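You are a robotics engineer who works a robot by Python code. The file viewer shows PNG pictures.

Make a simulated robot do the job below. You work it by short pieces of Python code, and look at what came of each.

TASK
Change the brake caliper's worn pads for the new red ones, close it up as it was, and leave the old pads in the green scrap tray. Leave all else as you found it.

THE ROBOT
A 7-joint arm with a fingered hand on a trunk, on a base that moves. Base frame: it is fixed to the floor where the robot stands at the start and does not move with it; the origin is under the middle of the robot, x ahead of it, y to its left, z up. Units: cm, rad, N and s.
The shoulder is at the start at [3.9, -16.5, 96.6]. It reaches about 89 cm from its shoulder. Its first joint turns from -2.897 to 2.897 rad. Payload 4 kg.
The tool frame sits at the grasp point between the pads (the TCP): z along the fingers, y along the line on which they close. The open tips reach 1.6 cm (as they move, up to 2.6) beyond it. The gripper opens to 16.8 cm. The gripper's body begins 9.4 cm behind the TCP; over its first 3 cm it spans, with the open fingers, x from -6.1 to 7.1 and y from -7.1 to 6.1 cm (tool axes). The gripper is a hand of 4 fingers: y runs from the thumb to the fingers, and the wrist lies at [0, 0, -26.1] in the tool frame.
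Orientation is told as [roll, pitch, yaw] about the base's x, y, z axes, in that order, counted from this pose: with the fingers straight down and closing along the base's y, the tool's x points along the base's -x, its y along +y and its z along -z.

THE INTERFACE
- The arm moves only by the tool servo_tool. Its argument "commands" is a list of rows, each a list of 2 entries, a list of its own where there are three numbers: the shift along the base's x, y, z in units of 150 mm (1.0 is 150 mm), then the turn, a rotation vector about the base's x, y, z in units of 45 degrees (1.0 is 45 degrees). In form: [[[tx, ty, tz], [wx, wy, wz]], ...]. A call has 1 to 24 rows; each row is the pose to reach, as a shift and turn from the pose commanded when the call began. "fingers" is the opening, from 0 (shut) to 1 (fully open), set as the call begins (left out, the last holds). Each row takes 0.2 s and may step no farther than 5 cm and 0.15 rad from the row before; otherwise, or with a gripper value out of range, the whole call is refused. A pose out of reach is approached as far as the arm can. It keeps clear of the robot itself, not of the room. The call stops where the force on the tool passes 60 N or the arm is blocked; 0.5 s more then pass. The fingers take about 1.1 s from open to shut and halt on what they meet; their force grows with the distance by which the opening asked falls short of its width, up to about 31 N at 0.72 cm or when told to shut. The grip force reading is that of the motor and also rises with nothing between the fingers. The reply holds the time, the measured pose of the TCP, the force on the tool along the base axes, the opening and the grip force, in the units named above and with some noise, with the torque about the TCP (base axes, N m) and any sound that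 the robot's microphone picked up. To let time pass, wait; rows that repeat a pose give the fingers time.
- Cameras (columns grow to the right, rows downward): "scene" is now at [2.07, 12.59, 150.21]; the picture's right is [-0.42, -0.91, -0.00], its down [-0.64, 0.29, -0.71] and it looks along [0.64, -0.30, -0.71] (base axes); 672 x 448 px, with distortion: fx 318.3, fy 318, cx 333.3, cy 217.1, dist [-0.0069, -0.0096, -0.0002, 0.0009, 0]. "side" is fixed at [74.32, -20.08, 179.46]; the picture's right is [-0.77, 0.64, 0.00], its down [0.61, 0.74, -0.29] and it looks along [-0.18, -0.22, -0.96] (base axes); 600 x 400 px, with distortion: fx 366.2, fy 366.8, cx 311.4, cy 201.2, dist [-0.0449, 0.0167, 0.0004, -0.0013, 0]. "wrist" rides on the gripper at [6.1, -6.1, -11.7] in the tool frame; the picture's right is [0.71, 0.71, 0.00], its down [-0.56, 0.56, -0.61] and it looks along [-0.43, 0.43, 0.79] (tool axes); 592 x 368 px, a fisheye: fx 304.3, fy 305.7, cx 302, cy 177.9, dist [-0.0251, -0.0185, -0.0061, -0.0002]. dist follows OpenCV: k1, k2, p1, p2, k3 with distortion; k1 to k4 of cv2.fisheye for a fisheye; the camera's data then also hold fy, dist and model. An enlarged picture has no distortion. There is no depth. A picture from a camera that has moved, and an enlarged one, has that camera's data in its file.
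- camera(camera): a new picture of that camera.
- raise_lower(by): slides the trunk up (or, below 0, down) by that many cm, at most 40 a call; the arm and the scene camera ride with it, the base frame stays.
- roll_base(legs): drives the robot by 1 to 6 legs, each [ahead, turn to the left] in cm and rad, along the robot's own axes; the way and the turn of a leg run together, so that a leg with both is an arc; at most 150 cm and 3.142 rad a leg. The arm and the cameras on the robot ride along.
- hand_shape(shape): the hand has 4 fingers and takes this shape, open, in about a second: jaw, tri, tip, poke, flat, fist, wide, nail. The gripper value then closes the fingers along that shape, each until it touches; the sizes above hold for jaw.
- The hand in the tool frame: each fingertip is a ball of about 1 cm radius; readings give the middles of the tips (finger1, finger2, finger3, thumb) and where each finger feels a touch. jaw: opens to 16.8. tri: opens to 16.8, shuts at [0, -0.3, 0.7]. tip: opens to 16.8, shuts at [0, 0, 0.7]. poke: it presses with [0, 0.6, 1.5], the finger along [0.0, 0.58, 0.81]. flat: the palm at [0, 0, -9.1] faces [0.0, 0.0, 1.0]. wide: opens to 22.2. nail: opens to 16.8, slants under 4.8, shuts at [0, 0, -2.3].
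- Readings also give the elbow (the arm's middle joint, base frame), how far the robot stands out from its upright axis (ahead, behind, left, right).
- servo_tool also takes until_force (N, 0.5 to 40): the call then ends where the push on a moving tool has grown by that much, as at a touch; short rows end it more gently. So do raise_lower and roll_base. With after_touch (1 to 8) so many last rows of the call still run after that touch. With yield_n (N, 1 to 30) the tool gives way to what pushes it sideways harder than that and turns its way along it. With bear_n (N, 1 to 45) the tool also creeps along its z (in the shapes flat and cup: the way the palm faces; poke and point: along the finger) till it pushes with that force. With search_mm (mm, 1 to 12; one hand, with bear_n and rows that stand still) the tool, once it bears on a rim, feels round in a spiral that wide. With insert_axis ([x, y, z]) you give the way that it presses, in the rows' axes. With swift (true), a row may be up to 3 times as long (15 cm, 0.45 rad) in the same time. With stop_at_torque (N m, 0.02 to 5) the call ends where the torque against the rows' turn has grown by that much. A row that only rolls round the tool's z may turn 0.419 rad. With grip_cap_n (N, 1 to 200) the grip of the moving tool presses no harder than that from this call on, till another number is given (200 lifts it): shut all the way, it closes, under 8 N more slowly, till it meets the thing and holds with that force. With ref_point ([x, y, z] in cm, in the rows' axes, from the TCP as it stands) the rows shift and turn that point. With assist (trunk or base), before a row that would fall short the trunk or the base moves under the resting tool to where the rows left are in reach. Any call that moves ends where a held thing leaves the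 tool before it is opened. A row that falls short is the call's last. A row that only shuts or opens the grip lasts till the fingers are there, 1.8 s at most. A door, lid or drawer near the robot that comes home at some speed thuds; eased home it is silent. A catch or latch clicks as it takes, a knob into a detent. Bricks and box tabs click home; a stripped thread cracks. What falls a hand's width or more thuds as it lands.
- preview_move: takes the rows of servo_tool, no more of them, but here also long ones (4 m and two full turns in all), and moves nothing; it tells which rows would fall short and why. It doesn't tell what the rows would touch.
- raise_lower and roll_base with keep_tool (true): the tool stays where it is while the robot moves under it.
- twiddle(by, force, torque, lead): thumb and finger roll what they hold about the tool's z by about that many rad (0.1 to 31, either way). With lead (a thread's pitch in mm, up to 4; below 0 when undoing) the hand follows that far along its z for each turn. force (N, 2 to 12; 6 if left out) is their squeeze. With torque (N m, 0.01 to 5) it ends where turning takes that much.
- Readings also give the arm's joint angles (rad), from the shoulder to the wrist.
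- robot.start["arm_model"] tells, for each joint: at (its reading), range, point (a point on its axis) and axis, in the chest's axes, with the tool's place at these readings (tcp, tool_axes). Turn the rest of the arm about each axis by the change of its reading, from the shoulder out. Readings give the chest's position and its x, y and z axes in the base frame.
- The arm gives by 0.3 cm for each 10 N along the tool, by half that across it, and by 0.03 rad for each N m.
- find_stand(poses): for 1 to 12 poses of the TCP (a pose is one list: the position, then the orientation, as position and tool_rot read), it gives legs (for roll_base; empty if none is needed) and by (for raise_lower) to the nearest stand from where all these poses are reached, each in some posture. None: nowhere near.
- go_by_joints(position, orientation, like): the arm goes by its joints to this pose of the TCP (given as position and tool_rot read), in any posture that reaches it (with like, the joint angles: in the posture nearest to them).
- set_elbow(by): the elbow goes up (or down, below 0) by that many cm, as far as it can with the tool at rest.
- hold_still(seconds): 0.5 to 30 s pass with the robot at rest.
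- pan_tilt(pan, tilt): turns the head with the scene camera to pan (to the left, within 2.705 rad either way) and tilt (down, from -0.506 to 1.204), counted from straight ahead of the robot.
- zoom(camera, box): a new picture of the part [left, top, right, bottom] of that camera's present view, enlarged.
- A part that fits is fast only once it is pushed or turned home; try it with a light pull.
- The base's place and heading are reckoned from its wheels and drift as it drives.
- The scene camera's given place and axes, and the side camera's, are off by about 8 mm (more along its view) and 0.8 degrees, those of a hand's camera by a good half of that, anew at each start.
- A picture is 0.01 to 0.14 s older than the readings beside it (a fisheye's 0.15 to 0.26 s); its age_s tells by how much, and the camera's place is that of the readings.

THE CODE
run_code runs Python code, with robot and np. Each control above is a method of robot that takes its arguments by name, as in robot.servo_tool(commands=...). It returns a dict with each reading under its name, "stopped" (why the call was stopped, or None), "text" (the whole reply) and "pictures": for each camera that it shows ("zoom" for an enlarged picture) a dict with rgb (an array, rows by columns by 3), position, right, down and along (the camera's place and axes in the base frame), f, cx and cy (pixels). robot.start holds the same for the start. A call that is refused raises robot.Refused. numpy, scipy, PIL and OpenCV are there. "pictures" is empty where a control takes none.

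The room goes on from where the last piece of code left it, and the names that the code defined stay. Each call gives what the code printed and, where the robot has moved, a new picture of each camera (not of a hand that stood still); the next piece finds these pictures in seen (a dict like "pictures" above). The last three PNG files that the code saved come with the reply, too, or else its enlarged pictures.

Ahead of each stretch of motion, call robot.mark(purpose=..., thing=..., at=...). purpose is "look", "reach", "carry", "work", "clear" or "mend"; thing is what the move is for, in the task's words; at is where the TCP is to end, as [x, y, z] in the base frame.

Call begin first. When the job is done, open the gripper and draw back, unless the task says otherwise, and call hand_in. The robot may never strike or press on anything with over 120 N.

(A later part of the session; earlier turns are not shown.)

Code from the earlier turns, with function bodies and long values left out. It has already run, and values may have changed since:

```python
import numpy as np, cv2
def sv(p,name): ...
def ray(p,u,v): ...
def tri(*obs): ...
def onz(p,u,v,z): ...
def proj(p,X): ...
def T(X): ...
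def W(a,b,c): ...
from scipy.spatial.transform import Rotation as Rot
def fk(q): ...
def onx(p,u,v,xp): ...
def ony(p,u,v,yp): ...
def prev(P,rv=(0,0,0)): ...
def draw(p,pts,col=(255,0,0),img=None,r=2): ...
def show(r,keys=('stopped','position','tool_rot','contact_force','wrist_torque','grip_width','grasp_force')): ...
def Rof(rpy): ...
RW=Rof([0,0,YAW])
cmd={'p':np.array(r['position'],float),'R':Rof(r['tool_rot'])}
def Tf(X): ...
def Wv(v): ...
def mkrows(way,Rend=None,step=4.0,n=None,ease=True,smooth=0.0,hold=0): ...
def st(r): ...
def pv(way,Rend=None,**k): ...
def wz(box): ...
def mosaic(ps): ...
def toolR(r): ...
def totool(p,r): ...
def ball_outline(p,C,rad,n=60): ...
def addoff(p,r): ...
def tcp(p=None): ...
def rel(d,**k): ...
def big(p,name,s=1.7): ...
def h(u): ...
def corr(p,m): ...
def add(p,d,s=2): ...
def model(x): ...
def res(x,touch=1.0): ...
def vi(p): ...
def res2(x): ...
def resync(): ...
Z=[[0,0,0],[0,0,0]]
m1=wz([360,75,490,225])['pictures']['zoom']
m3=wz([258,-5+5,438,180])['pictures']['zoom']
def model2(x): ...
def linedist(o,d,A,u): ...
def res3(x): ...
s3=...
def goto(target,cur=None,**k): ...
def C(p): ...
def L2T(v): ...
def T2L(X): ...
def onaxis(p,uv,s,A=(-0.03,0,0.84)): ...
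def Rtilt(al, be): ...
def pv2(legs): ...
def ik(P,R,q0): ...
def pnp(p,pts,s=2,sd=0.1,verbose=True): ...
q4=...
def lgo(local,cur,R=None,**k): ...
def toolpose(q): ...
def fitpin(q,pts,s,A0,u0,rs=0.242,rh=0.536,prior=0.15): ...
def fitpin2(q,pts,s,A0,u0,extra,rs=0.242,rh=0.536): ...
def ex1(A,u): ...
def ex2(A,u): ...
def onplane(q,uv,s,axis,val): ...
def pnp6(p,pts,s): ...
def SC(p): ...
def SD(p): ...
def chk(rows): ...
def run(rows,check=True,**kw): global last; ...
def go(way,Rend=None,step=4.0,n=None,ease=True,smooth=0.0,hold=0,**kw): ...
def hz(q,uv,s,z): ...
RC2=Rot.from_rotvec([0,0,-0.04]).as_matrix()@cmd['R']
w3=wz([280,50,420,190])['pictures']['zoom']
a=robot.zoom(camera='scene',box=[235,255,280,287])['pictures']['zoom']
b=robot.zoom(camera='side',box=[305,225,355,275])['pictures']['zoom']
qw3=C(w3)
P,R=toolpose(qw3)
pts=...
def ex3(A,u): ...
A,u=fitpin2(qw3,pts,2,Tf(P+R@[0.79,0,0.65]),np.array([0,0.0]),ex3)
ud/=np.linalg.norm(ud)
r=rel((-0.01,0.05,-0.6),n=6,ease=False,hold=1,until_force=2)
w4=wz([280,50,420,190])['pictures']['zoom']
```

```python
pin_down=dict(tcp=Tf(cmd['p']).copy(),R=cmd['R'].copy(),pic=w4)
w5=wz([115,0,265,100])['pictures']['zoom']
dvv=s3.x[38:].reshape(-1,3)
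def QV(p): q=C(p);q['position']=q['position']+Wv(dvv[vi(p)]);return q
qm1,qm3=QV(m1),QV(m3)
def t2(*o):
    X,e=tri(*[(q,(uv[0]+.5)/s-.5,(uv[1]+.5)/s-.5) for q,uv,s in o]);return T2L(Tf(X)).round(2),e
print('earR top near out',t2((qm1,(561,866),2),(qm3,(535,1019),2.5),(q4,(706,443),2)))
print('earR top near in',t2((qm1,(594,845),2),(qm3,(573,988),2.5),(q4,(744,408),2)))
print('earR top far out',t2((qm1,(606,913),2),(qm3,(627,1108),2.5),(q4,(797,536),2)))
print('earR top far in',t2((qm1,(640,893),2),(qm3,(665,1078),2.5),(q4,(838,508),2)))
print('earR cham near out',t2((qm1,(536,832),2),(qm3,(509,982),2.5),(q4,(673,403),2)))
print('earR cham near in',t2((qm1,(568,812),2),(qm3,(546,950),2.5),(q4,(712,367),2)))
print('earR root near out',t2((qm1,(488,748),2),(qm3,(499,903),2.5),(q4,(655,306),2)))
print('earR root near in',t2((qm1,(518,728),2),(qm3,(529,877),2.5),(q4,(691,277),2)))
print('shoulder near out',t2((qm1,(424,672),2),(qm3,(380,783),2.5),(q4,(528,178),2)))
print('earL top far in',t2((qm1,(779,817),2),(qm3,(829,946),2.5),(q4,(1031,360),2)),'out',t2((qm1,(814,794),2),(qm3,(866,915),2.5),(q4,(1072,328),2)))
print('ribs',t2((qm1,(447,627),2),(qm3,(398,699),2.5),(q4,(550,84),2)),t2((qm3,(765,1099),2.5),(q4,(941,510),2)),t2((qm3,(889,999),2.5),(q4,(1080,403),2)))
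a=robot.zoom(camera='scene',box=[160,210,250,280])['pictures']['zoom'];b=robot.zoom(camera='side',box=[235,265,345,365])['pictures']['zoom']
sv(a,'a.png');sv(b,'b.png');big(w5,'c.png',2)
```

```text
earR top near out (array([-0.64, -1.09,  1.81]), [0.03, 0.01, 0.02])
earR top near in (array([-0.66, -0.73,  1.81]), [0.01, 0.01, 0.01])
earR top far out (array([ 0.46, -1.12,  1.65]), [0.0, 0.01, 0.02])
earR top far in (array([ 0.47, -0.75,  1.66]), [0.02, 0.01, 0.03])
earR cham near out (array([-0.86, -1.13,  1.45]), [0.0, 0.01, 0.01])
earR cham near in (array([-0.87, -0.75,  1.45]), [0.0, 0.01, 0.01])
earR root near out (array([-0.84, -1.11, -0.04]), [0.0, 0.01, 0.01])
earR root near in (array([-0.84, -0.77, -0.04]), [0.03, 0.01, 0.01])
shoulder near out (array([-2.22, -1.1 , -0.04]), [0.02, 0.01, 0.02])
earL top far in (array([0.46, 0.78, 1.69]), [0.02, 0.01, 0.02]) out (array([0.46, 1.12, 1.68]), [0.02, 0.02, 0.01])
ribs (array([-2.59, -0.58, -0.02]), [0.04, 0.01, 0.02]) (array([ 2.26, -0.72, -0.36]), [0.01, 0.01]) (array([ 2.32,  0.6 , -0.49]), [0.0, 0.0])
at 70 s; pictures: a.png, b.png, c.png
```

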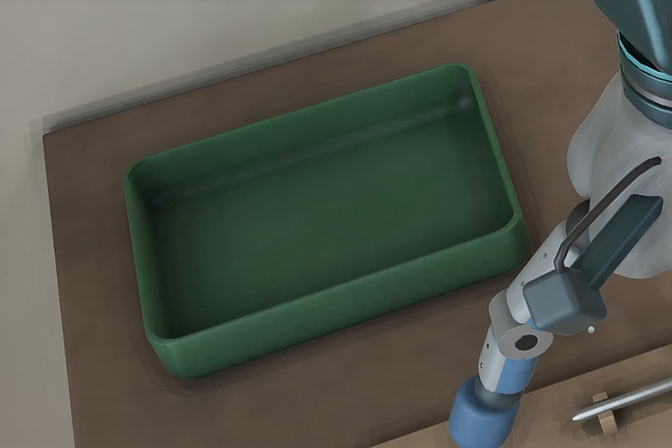

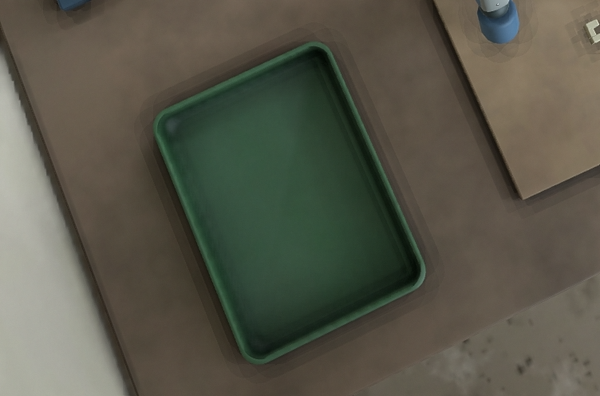

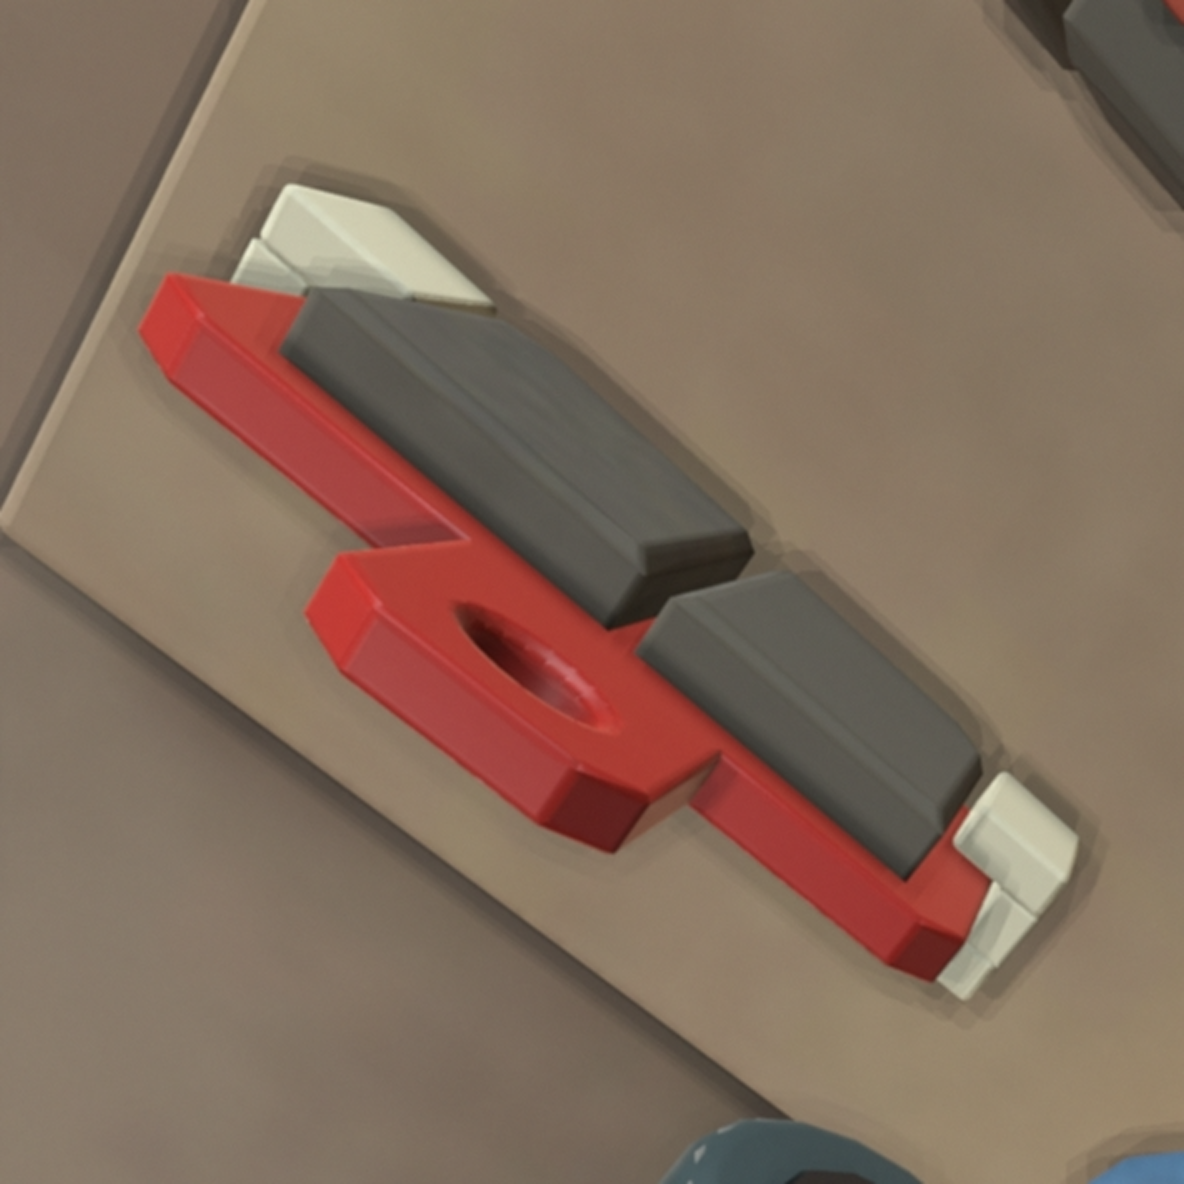

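```python
print('tray',[Tf(tri((SC(a),*u),(SD(b),*v))[0]).round(2) for u,v in [((127,170),(250,363)),((466,65),(155,120)),((521,222),(322,43)),((153,343),(426,280))]])
RW2=Rot.from_rotvec([0,0,0.004]).as_matrix()@RW
robot.mark(purpose='clear',thing='pad retaining pin',at=list(W(66.5,-15.7,91.5).round(1)))
r=run([[[0,0,0.06/15],[0,0,0]],[[0,0,0.1/15],[0,0,0]],[[0,0,0.3/15],[0,0,0]],[[0,0,1.2/15],[0,0,0]],[[0,0,3/15],[0,0,0]]],fingers=0.15)
robot.mark(purpose='reach',thing='worn pad (left)',at=list(Wv(L2T((-0.05,0.92,1.9))).round(1)))
r=go([(69,-17.5,95.5),(79,-23.5,98.3),L2T((-0.05,0.92,4.9)),L2T((-0.05,0.92,3.7))],RW2,step=3.6,smooth=2,hold=2)
print(r['fingertips'],tcp())
p1=wz([230,40,410,220])['pictures']['zoom'];big(p1,'a.png',2.3)
b=robot.zoom(camera='side',box=[310,225,350,270])['pictures']['zoom'];big(b,'b.png',1.3)
```

```text
tray [array([88.47,  6.09, 87.44]), array([88.47, -9.38, 87.68]), array([77.13, -9.53, 87.98]), array([76.99,  5.98, 88.03])]
t 71.9 stop: None | T [ 66.36 -15.65  90.82] cmd [ 66.49 -15.65  90.68] rot [-0.001  0.116 -0.033] F [0.6 0.5 0.3] M [0.02 0.01 0.01] w 2.58 g 0.0
    joints allow a turn about the tool's z of : [2.793, -3.491]
t 74.3 stop: None | T [ 84.12 -26.02  97.07] cmd [ 84.23 -26.01  96.93] rot [-0.001  0.007  0.009] F [ 0.3 -0.  -0.4] M [-0.01  0.02 -0.02] w 2.58 g 0.1
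    mean force : [-0.18, -0.53, 0.21]
    joints allow a turn about the tool's z of : [3.491, -3.491]
[[12.37, 0.04, -1.32], [0.01, 2.29, 0.73], [-12.4, -0.02, -1.2], [-0.03, -2.25, 0.59]] (array([ 84.217, -26.033,  97.162]), array([0.0058, 0.0022, 0.0117]))
at 74 s; pictures: scene, wrist, side, a.png, b.png
```

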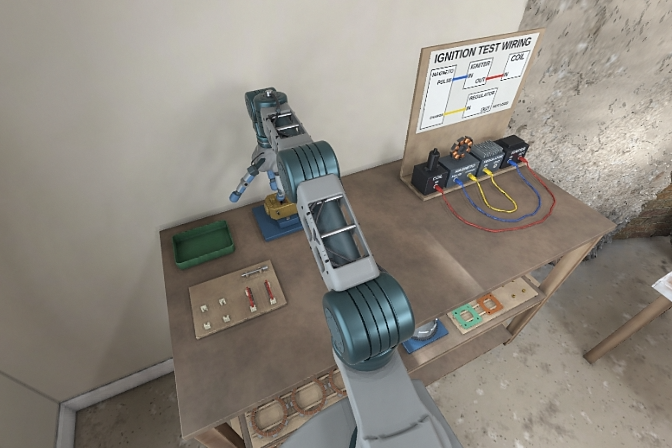

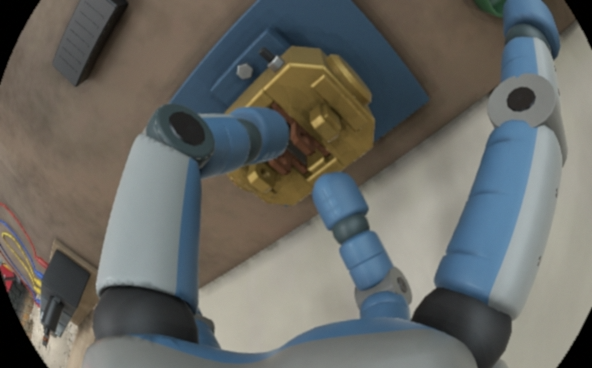

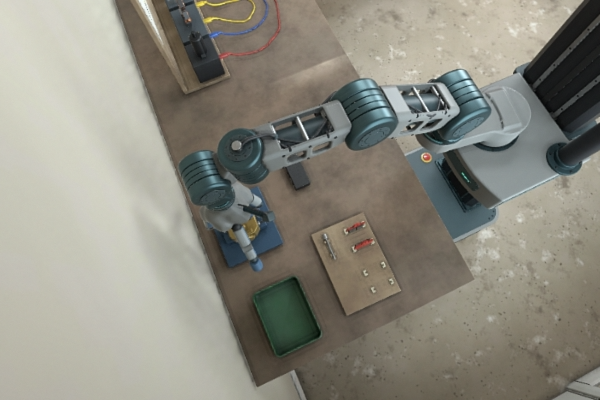

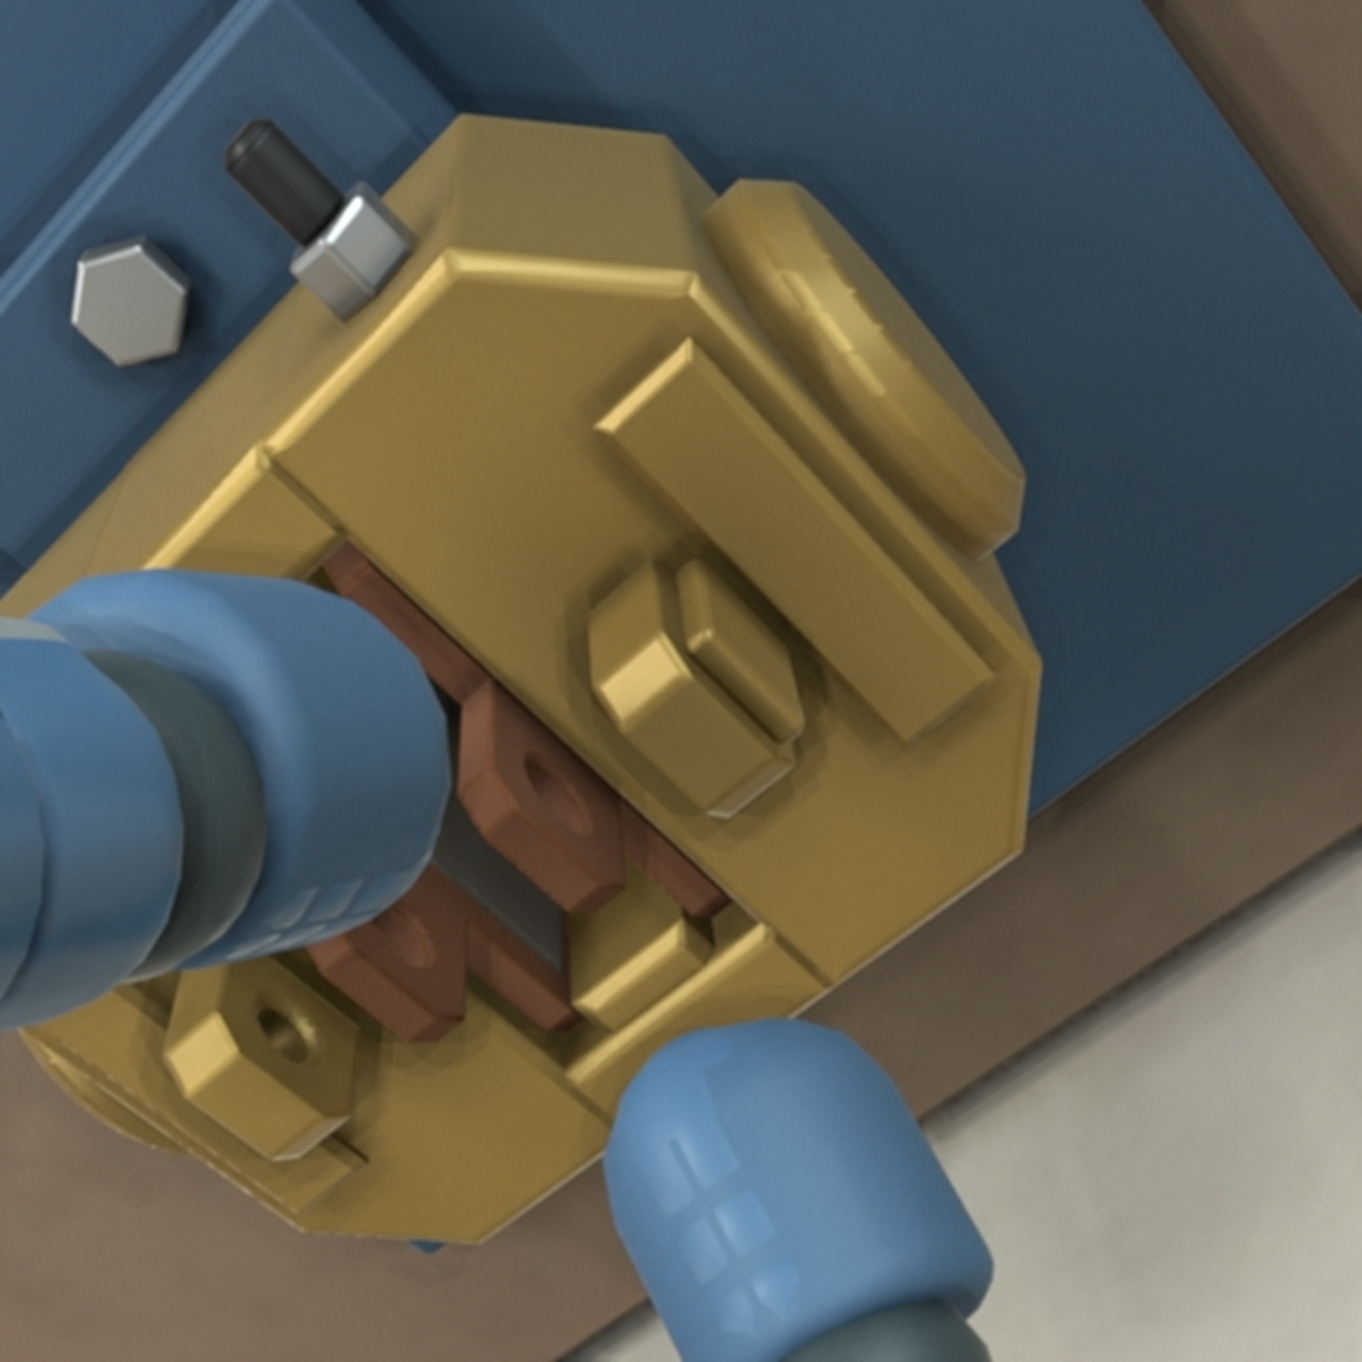

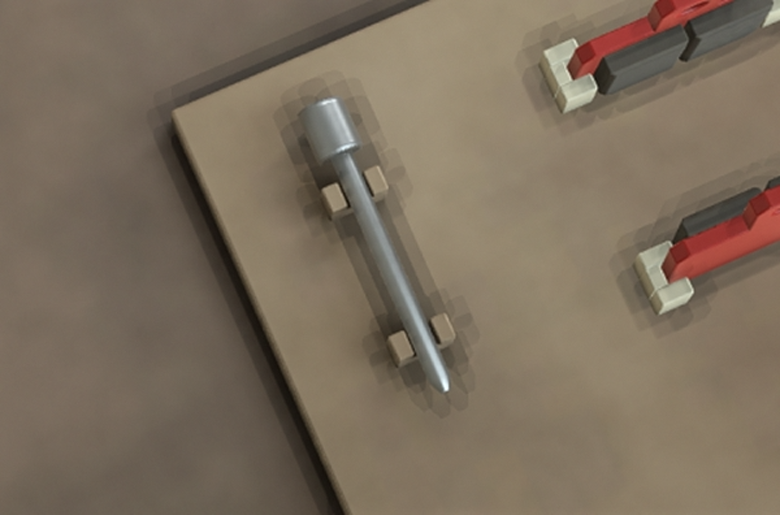

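```python
qp1=pnp(p1,dict(bolt=(130,302),tnL=(450,261),tcL=(692,287),snL=(266,455),gLa=(689,344),gLb=(600,428),tcfL=(1038,663),tfL=(1022,852),sfL=(831,987),tfR=(483,1242),tcfR=(301,1230),pfL=(764,929),pfR=(568,1080),pnL=(342,535),lLc=(712,812),lLd=(783,750),lRc=(277,1159),lRd=(337,1117)),s=2.3)
for nm,uv in dict(near_in=(480,832),near_out=(521,802),far_in=(568,910),far_out=(608,879)).items(): print(nm,onplane(qp1,uv,2.3,2,1.7))
print('R',onplane(qp1,(409,1038),2.3,2,1.7),onplane(qp1,(446,1012),2.3,2,1.7))
print('shoulder',onplane(qp1,(341,596),2.3,2,-0.08),onplane(qp1,(370,567),2.3,2,-0.08),onplane(qp1,(700,917),2.3,2,-0.3),onplane(qp1,(727,897),2.3,2,-0.3))
cmd['R']=Rot.from_rotvec(Wv([0.005,0.001,0.010])).as_matrix()@RW
```

```text
shift [-0.066  0.037 -0.028] TCP [ 84.151 -25.996  97.134] local [-0.13   0.938  3.899] res [-2.3  0.9 -0.6  0.4 -0.  -1.3 -2.6  0.  -2.   0.1 -2.4  0.1  0.4  1.3 -0.5 -1.5  2.3 -1.8  0.2 -1.1  3.2 -0.5  4.4 -1.3  1.5 -0.4  1.1 -1.1  1.3  1.3 -0.8  5.3  2.4
  0.5 -1.5  1. ]
near_in [-0.668  0.83   1.7  ]
near_out [-0.637  1.246  1.7  ]
far_in [0.343 0.815 1.7  ]
far_out [0.351 1.245 1.7  ]
R [ 0.344 -1.027  1.7  ] [ 0.371 -0.611  1.7  ]
shoulder [-2.274  0.817 -0.08 ] [-2.282  1.169 -0.08 ] [ 2.265  0.735 -0.3  ] [ 2.272  1.058 -0.3  ]
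at 74 s; pictures: none, as the robot has not moved
```

```python
d=L2T((-0.1,1.0,1.87))-qp1['tcp']; c0=Tf(cmd['p'])
rows=mkrows([c0+d+[0,0,0.4]],RW2,n=3)
dd=np.array(rows[-1][0]); rows+=[[list(dd+[0,0,-0.4*i/3/15]),rows[-1][1]] for i in (1,2,3)]; rows+=[rows[-1]]
r=run(rows,until_force=2.5,fingers=0.15)
p2=wz([250,80,390,220])['pictures']['zoom'];big(p2,'b.png',1.7)
r=run([Z],fingers=0.05,grip_cap_n=10)
print(r['fingertips'],tcp())
p3=wz([230,40,410,220])['pictures']['zoom'];big(p3,'a.png',2.3)
```

```text
t 75.9 stop: None | T [ 84.34 -25.99  95.21] cmd [ 84.26 -25.95  94.91] rot [-0.003 -0.003  0.001] F [ 0.5  0.4 -0.6] M [-0.04 -0.    0.01] w 2.58 g 0.1
    joints allow a turn about the tool's z of : [3.665, -3.665]
t 77.3 stop: None | T [ 84.34 -25.99  95.19] cmd [ 84.26 -25.95  94.91] rot [-0.005 -0.002  0.004] F [-0.3  1.4  0. ] M [-0.01  0.02  0.  ] w 1.46 g 9.7
    mean force : [-0.18, 0.1, -0.08]
    touch : [None, [0.01, 0.82, 0.62], None, [-0.04, -0.81, 0.54]]
    joints allow a turn about the tool's z of : [3.665, -3.665]
[[11.2, 0.02, -0.26], [-0.02, 1.41, 0.63], [-11.11, -0.04, -0.22], [-0.01, -1.55, 0.55]] (array([ 84.099, -25.904,  95.152]), array([-0.0048,  0.0045,  0.0021]))
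at 77 s; pictures: scene, wrist, side, b.png, a.png
```

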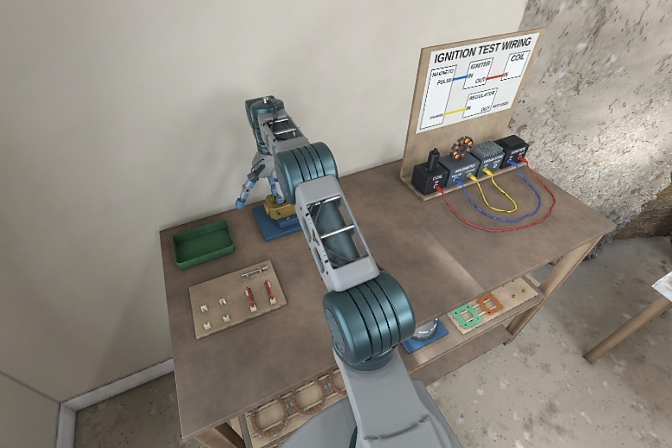

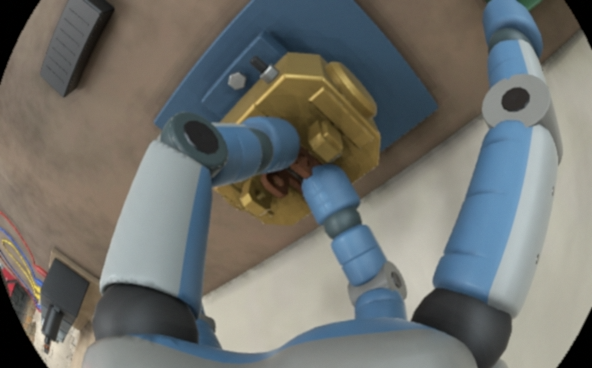

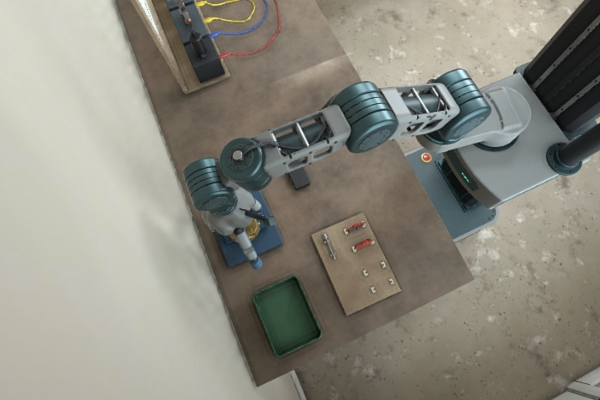

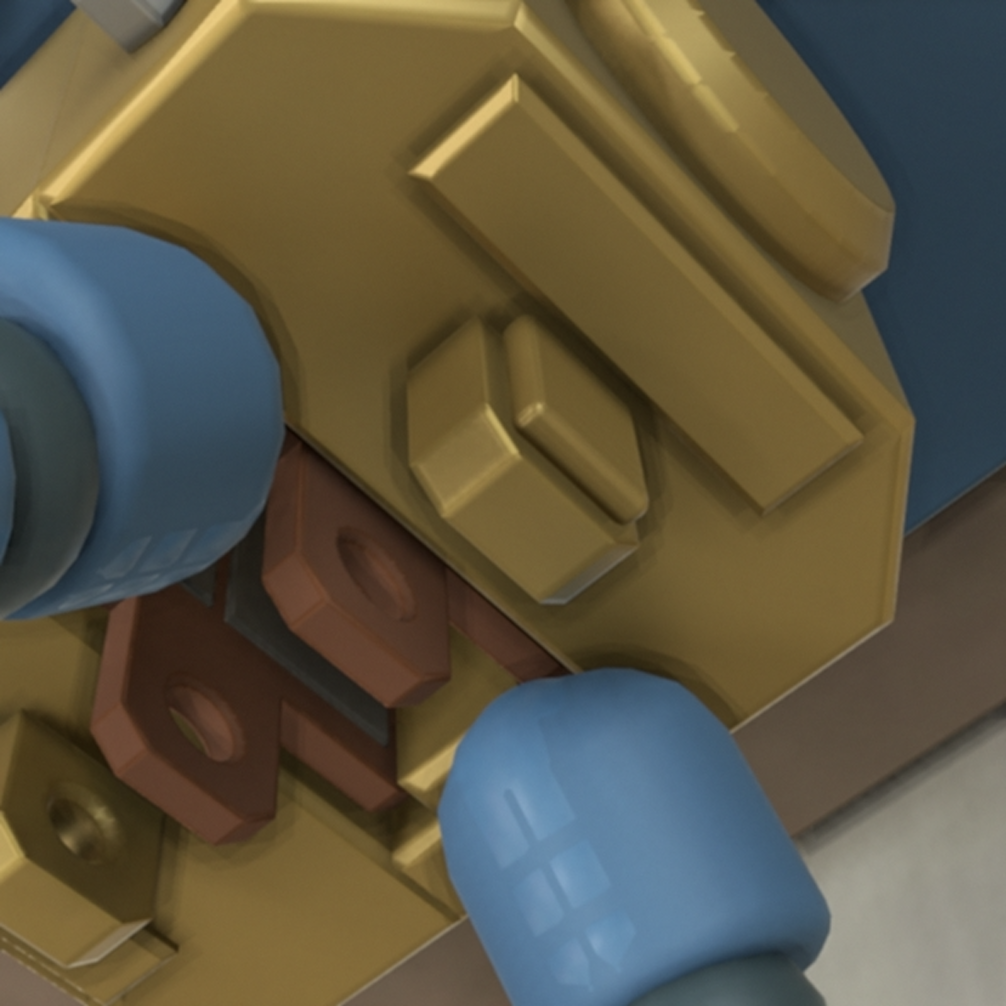

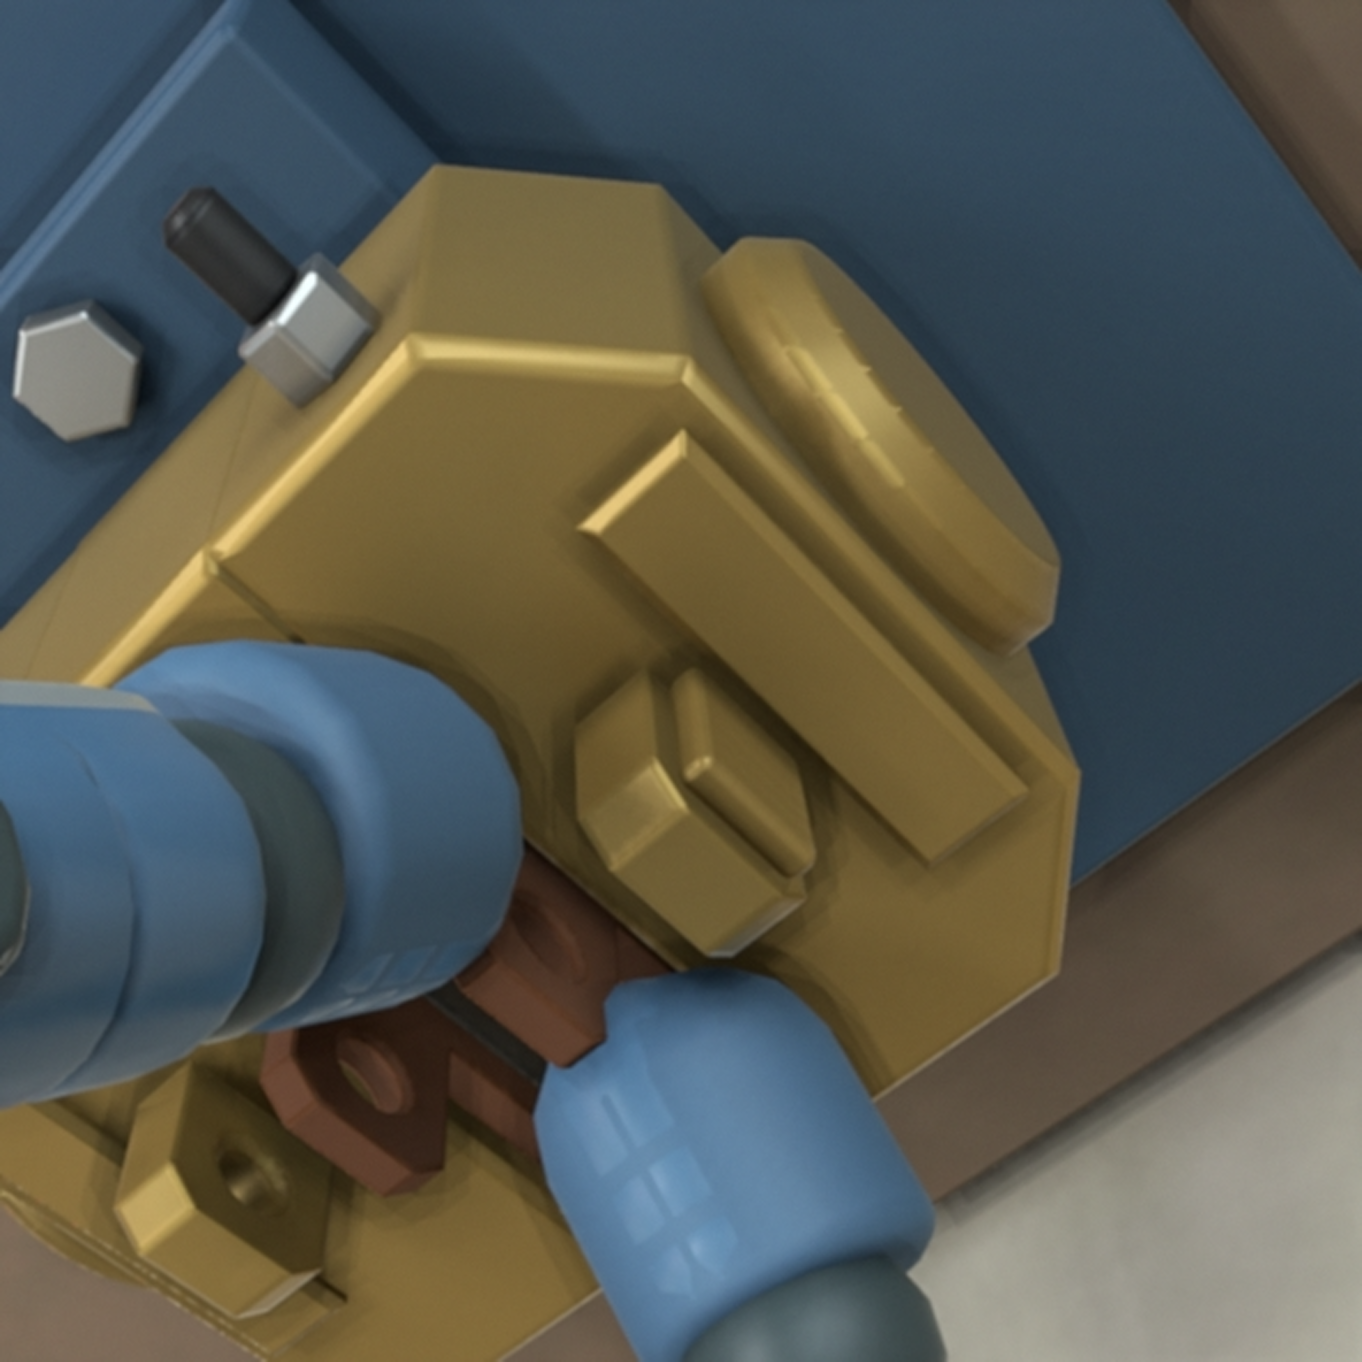

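```python
qp3=pnp(p3,dict(bolt=(77,372),tnL=(415,347),tcL=(684,370),snL=(212,562),gLa=(683,435),gLb=(584,528),tcfL=(1077,773),tfL=(1057,973),lLc=(714,952),lLd=(790,892),lRc=(240,1314),lRd=(305,1274)),s=2.3)
seatL=dict(tcp=qp3['tcp'].copy(),cmd=Tf(cmd['p']).copy())
robot.mark(purpose='work',thing='worn pad (left), lift out',at=list(Wv(qp3['tcp']+[0,0,4.3]).round(1)))
r=rel((0,-0.04,4.3),n=9,ease=False,hold=2,until_force=6)
print(r['fingertips'],tcp())
p4=wz([230,40,410,220])['pictures']['zoom'];big(p4,'a.png',2.3)
a=robot.zoom(camera='scene',box=[250,175,310,225])['pictures']['zoom'];big(a,'b.png',1.5)
```

```text
shift [ 0.196 -0.023  0.023] TCP [ 84.295 -25.927  95.175] local [0.014 1.006 1.94 ] res [-0.2  0.1  0.2 -0.   2.  -0.3 -0.7 -2.1 -1.2  0.7 -1.4  0.1  0.2  2.2 -0.  -1.1  1.3  0.8  0.1  2.5  3.3 -0.7 -1.2 -1.5]
t 79.6 stop: None | T [ 84.25 -26.02  99.36] cmd [ 84.26 -25.99  99.21] rot [-0.005  0.     0.004] F [-0.6  0.  -0.3] M [-0.   -0.03  0.  ] w 1.45 g 10.2
    mean force : [-0.3, 0.05, -0.04]
    touch : [None, [-0.01, 0.8, 0.63], None, [0.01, -0.8, 0.63]]
    joints allow a turn about the tool's z of : [3.316, -3.316]
[[9.74, -0.03, 0.5], [-0.02, 1.41, 0.63], [-9.71, 0.04, 0.48], [-0.01, -1.55, 0.55]] (array([ 84.155, -25.919,  99.442]), array([-0.0017,  0.0029,  0.0022]))
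at 80 s; pictures: scene, wrist, side, a.png, b.png
```

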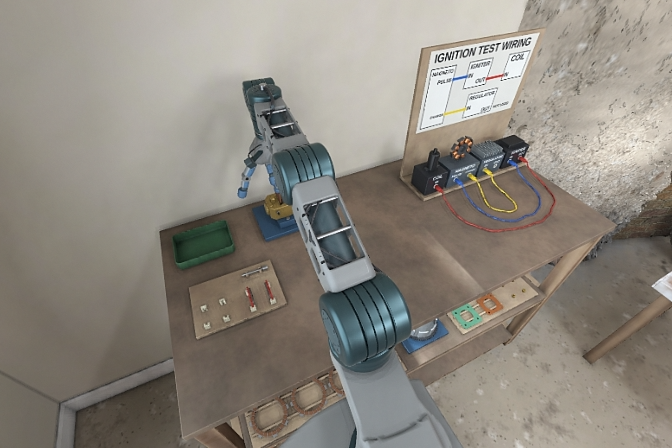

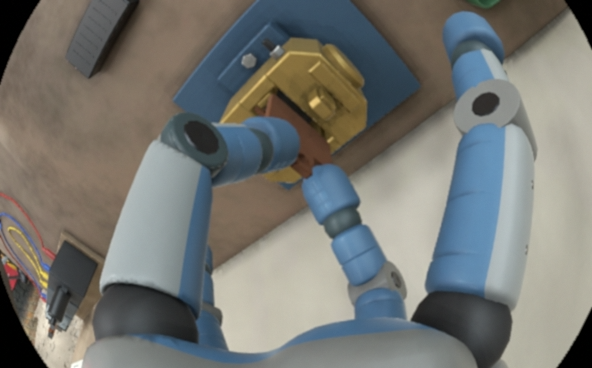

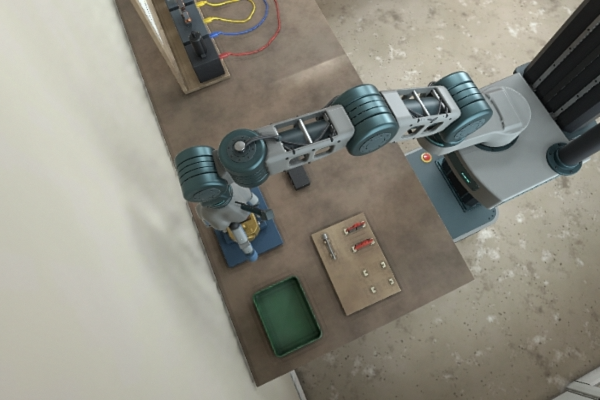

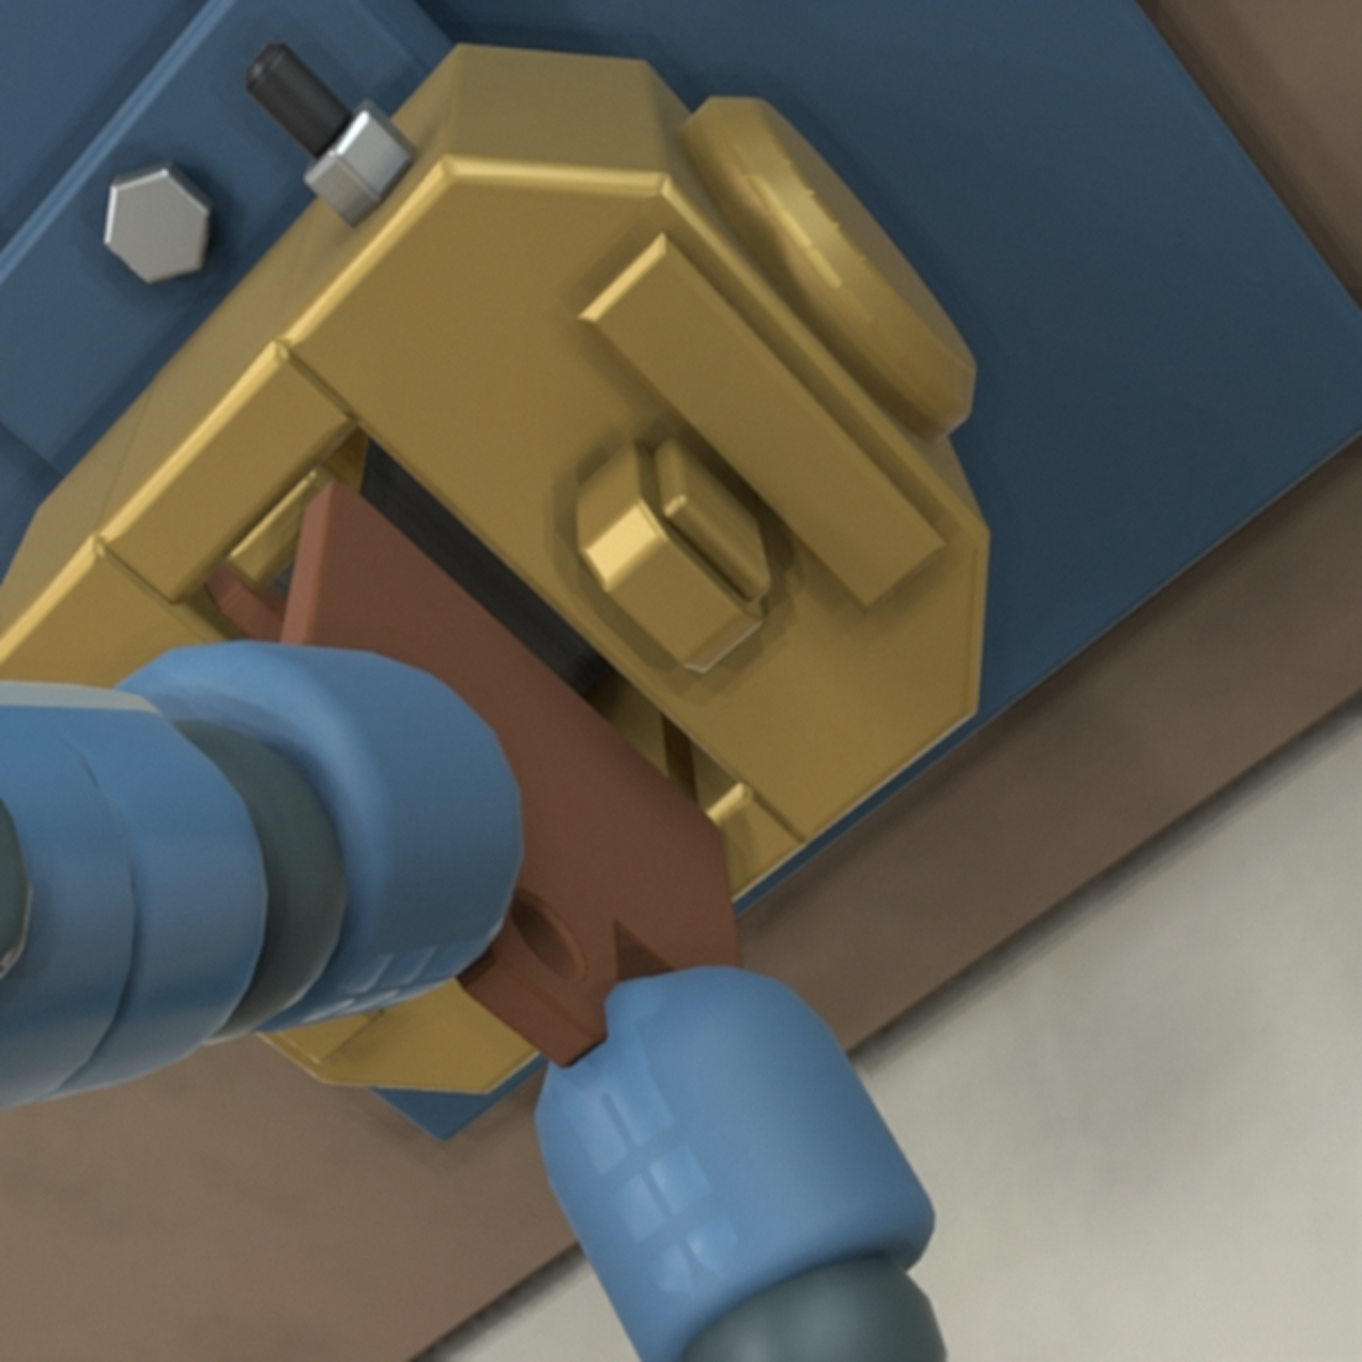

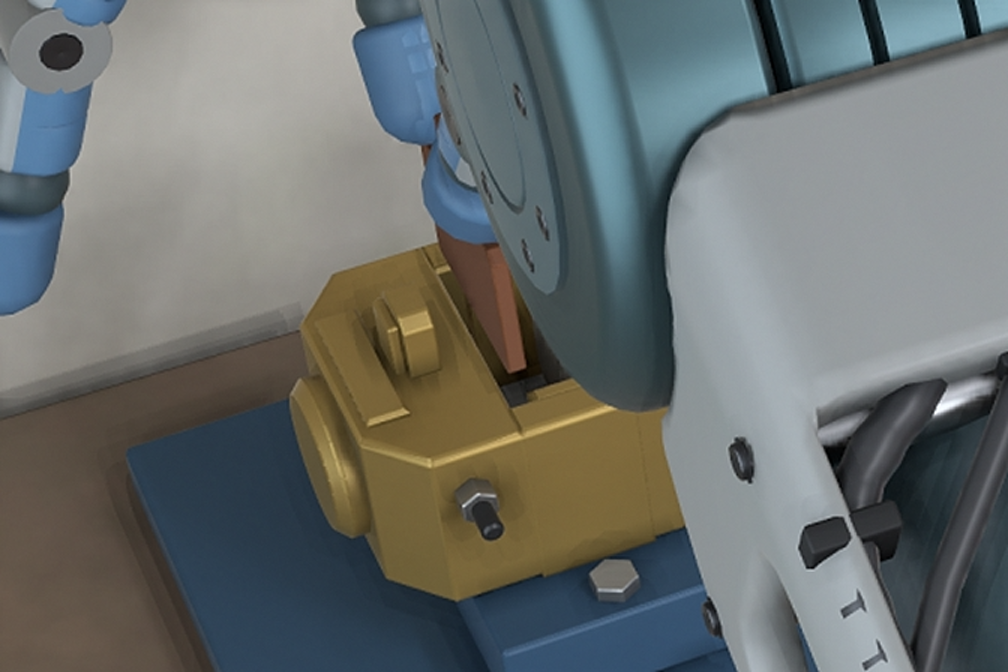

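```python
qp4=pnp(p4,dict(bolt=(157,223),tnL=(448,167),tcL=(665,190),snL=(283,345),snR=(99,544),gLa=(662,237),gLb=(585,320),tcfL=(986,537),tfL=(975,713),sfL=(805,841),tfR=(488,1092),lLc=(692,666),lLd=(752,613),pnL=(358,421),pnR=(174,601)),s=2.3)
P,R=toolpose(qp4)
def intool(q,uv,s,axis,val):
    P,R=toolpose(q);o,d=ray(q,(uv[0]+.5)/s-.5,(uv[1]+.5)/s-.5);o=R.T@(o-P);d=R.T@d;return (o+d*(val-o[axis])/d[axis]).round(2)
for xx in (0.1,0.2,0.3): print(xx,intool(qp4,(335,483),2.3,0,xx),intool(qp4,(717,826),2.3,0,xx),'hole',intool(qp4,(548,935),2.3,0,xx),'root',intool(qp4,(616,921),2.3,0,xx))
off=Tf(cmd['p'])-qp4['tcp']; print(off)
robot.mark(purpose='carry',thing='worn pad (left), to the green scrap tray',at=list(W(80.8,2.1,89.5).round(1)))
r=go([np.array(p)+off for p in [(82.5,-25.9,101.0),(80.8,-20,101.3),(80.8,-5,96.5),(80.8,-1.2,94),(80.8,-1.2,91.7)]],step=3.6,smooth=1.5)
r=rel((0,0,-1.6),n=6,ease=False,until_force=2)
print(r['fingertips'],tcp())
```

```text
shift [ 0.051 -0.066  0.033] TCP [ 84.206 -25.985  99.475] local [-0.075  0.948  6.24 ] res [ 0.2  0.7  0.4 -0.1  0.7 -1.9 -0.6  0.5  0.2 -1.2 -0.8  1.2 -1.8 -1.   0.4  0.7  0.  -0.6  1.8 -0.1  0.5 -1.  -0.2  0.9 -0.9  2.2 -0.1 -1.6  0.4  1.5]
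0.1 [ 0.1  -2.52  5.23] [0.1  2.39 5.36] hole [ 0.1  -0.02  1.11] root [0.1  0.78 2.11]
0.2 [ 0.2  -2.59  4.96] [0.2  2.24 5.08] hole [ 0.2  -0.13  0.9 ] root [0.2  0.66 1.88]
0.3 [ 0.3  -2.65  4.68] [0.3  2.09 4.8 ] hole [ 0.3  -0.23  0.69] root [0.3  0.54 1.66]
[ 0.05448093 -0.00555993 -0.26909073]
t 82.2 stop: None | T [80.96 -1.32 91.61] cmd [80.85 -1.21 91.43] rot [-0.006 -0.003  0.001] F [ 0.1 -0.5 -1. ] M [0.   0.02 0.  ] w 1.45 g 10.5
    touch : [None, [0.04, 0.88, 0.59], None, [-0.01, -0.72, 0.64]]
    joints allow a turn about the tool's z of : [2.793, -4.014]
t 83.7 stop: stopped in row 5: the force on the tool changed by as much as was asked; the commanded pose now lies on the row's line, as far along as the tool got | T [81.03 -1.25 90.95] cmd [80.94 -1.26 90.95] rot [-0.006 -0.004  0.003] F [ 0.2  0.6 -1. ] M [ 0.01 -0.02  0.03] w 1.44 g 10.8
    touch : [None, [-0.04, 0.87, 0.64], None, [0.02, -0.82, 0.66]]
    joints allow a turn about the tool's z of : [2.793, -3.316]
    stopped in row 5 : the force on the tool changed by as much as was asked; the commanded pose now lies on the row's line, as far along as the tool got
[[9.74, -0.03, 0.5], [-0.02, 1.41, 0.63], [-9.71, 0.04, 0.48], [-0.01, -1.55, 0.55]] (array([80.843, -1.261, 90.947]), array([-0.003 ,  0.0051,  0.0037]))
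at 84 s; pictures: scene, wrist, side
```

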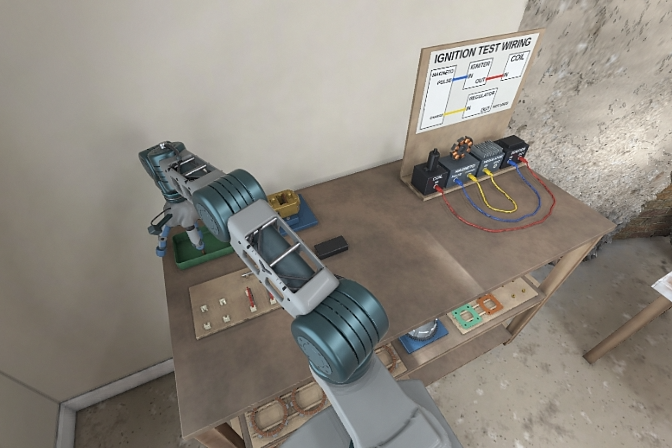

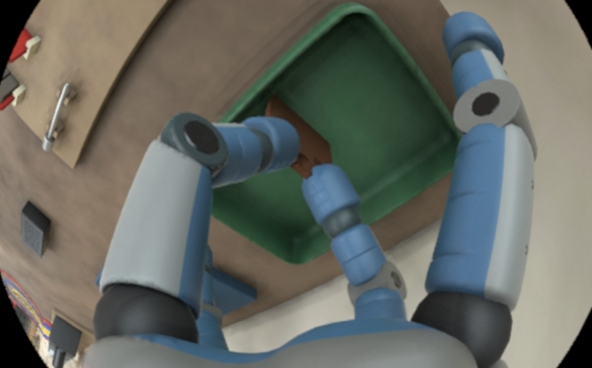

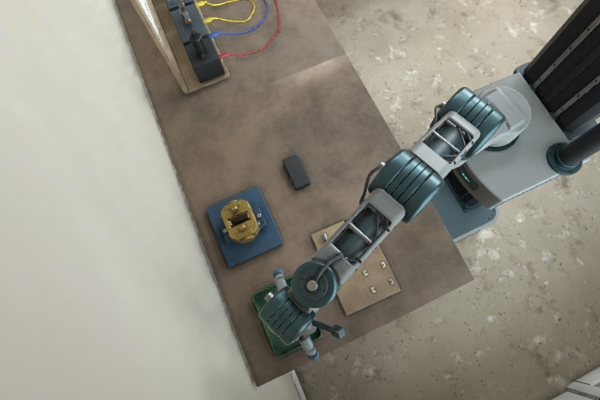

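```python
k4=robot.zoom(camera='side',box=[216,198,262,238])['pictures']['zoom'];big(k4,'b.png',2)
k5=robot.zoom(camera='scene',box=[262,182,304,212])['pictures']['zoom'];big(k5,'c.png',1.7)
def lean_rows(sign=1,Rr=4.65,amax=47,n=7,press=0.12):
    rows=[[[0,0,-press/15],[0,0,0]]]
    for a_ in np.radians(np.linspace(0,amax,n+1)[1:]):
        rows.append([list(Wv([0,sign*Rr*np.sin(a_),-press-Rr*(1-np.cos(a_))])/15),[0,0,0]])
    return rows
r=run(lean_rows(),until_force=9)
print(r['fingertips'])
big(wz([215,40,415,240])['pictures']['zoom'],'a.png',1.3)
```

```text
t 86.5 stop: None | T [80.72  2.15 89.5 ] cmd [80.94  2.14 89.35] rot [-0.004 -0.004  0.003] F [0.  0.2 1.1] M [-0.03  0.01  0.01] w 1.3 g 9.6
    touch : [None, [0.0, 0.72, 0.52], None, [0.04, -0.84, 0.49]]
    joints allow a turn about the tool's z of : [2.618, -4.014]
[[9.74, -0.03, 0.5], [0.01, 1.06, 0.51], [-9.71, 0.04, 0.48], [-0.04, -1.31, 0.5]]
at 86 s; pictures: scene, wrist, side, b.png, c.png, a.png
```

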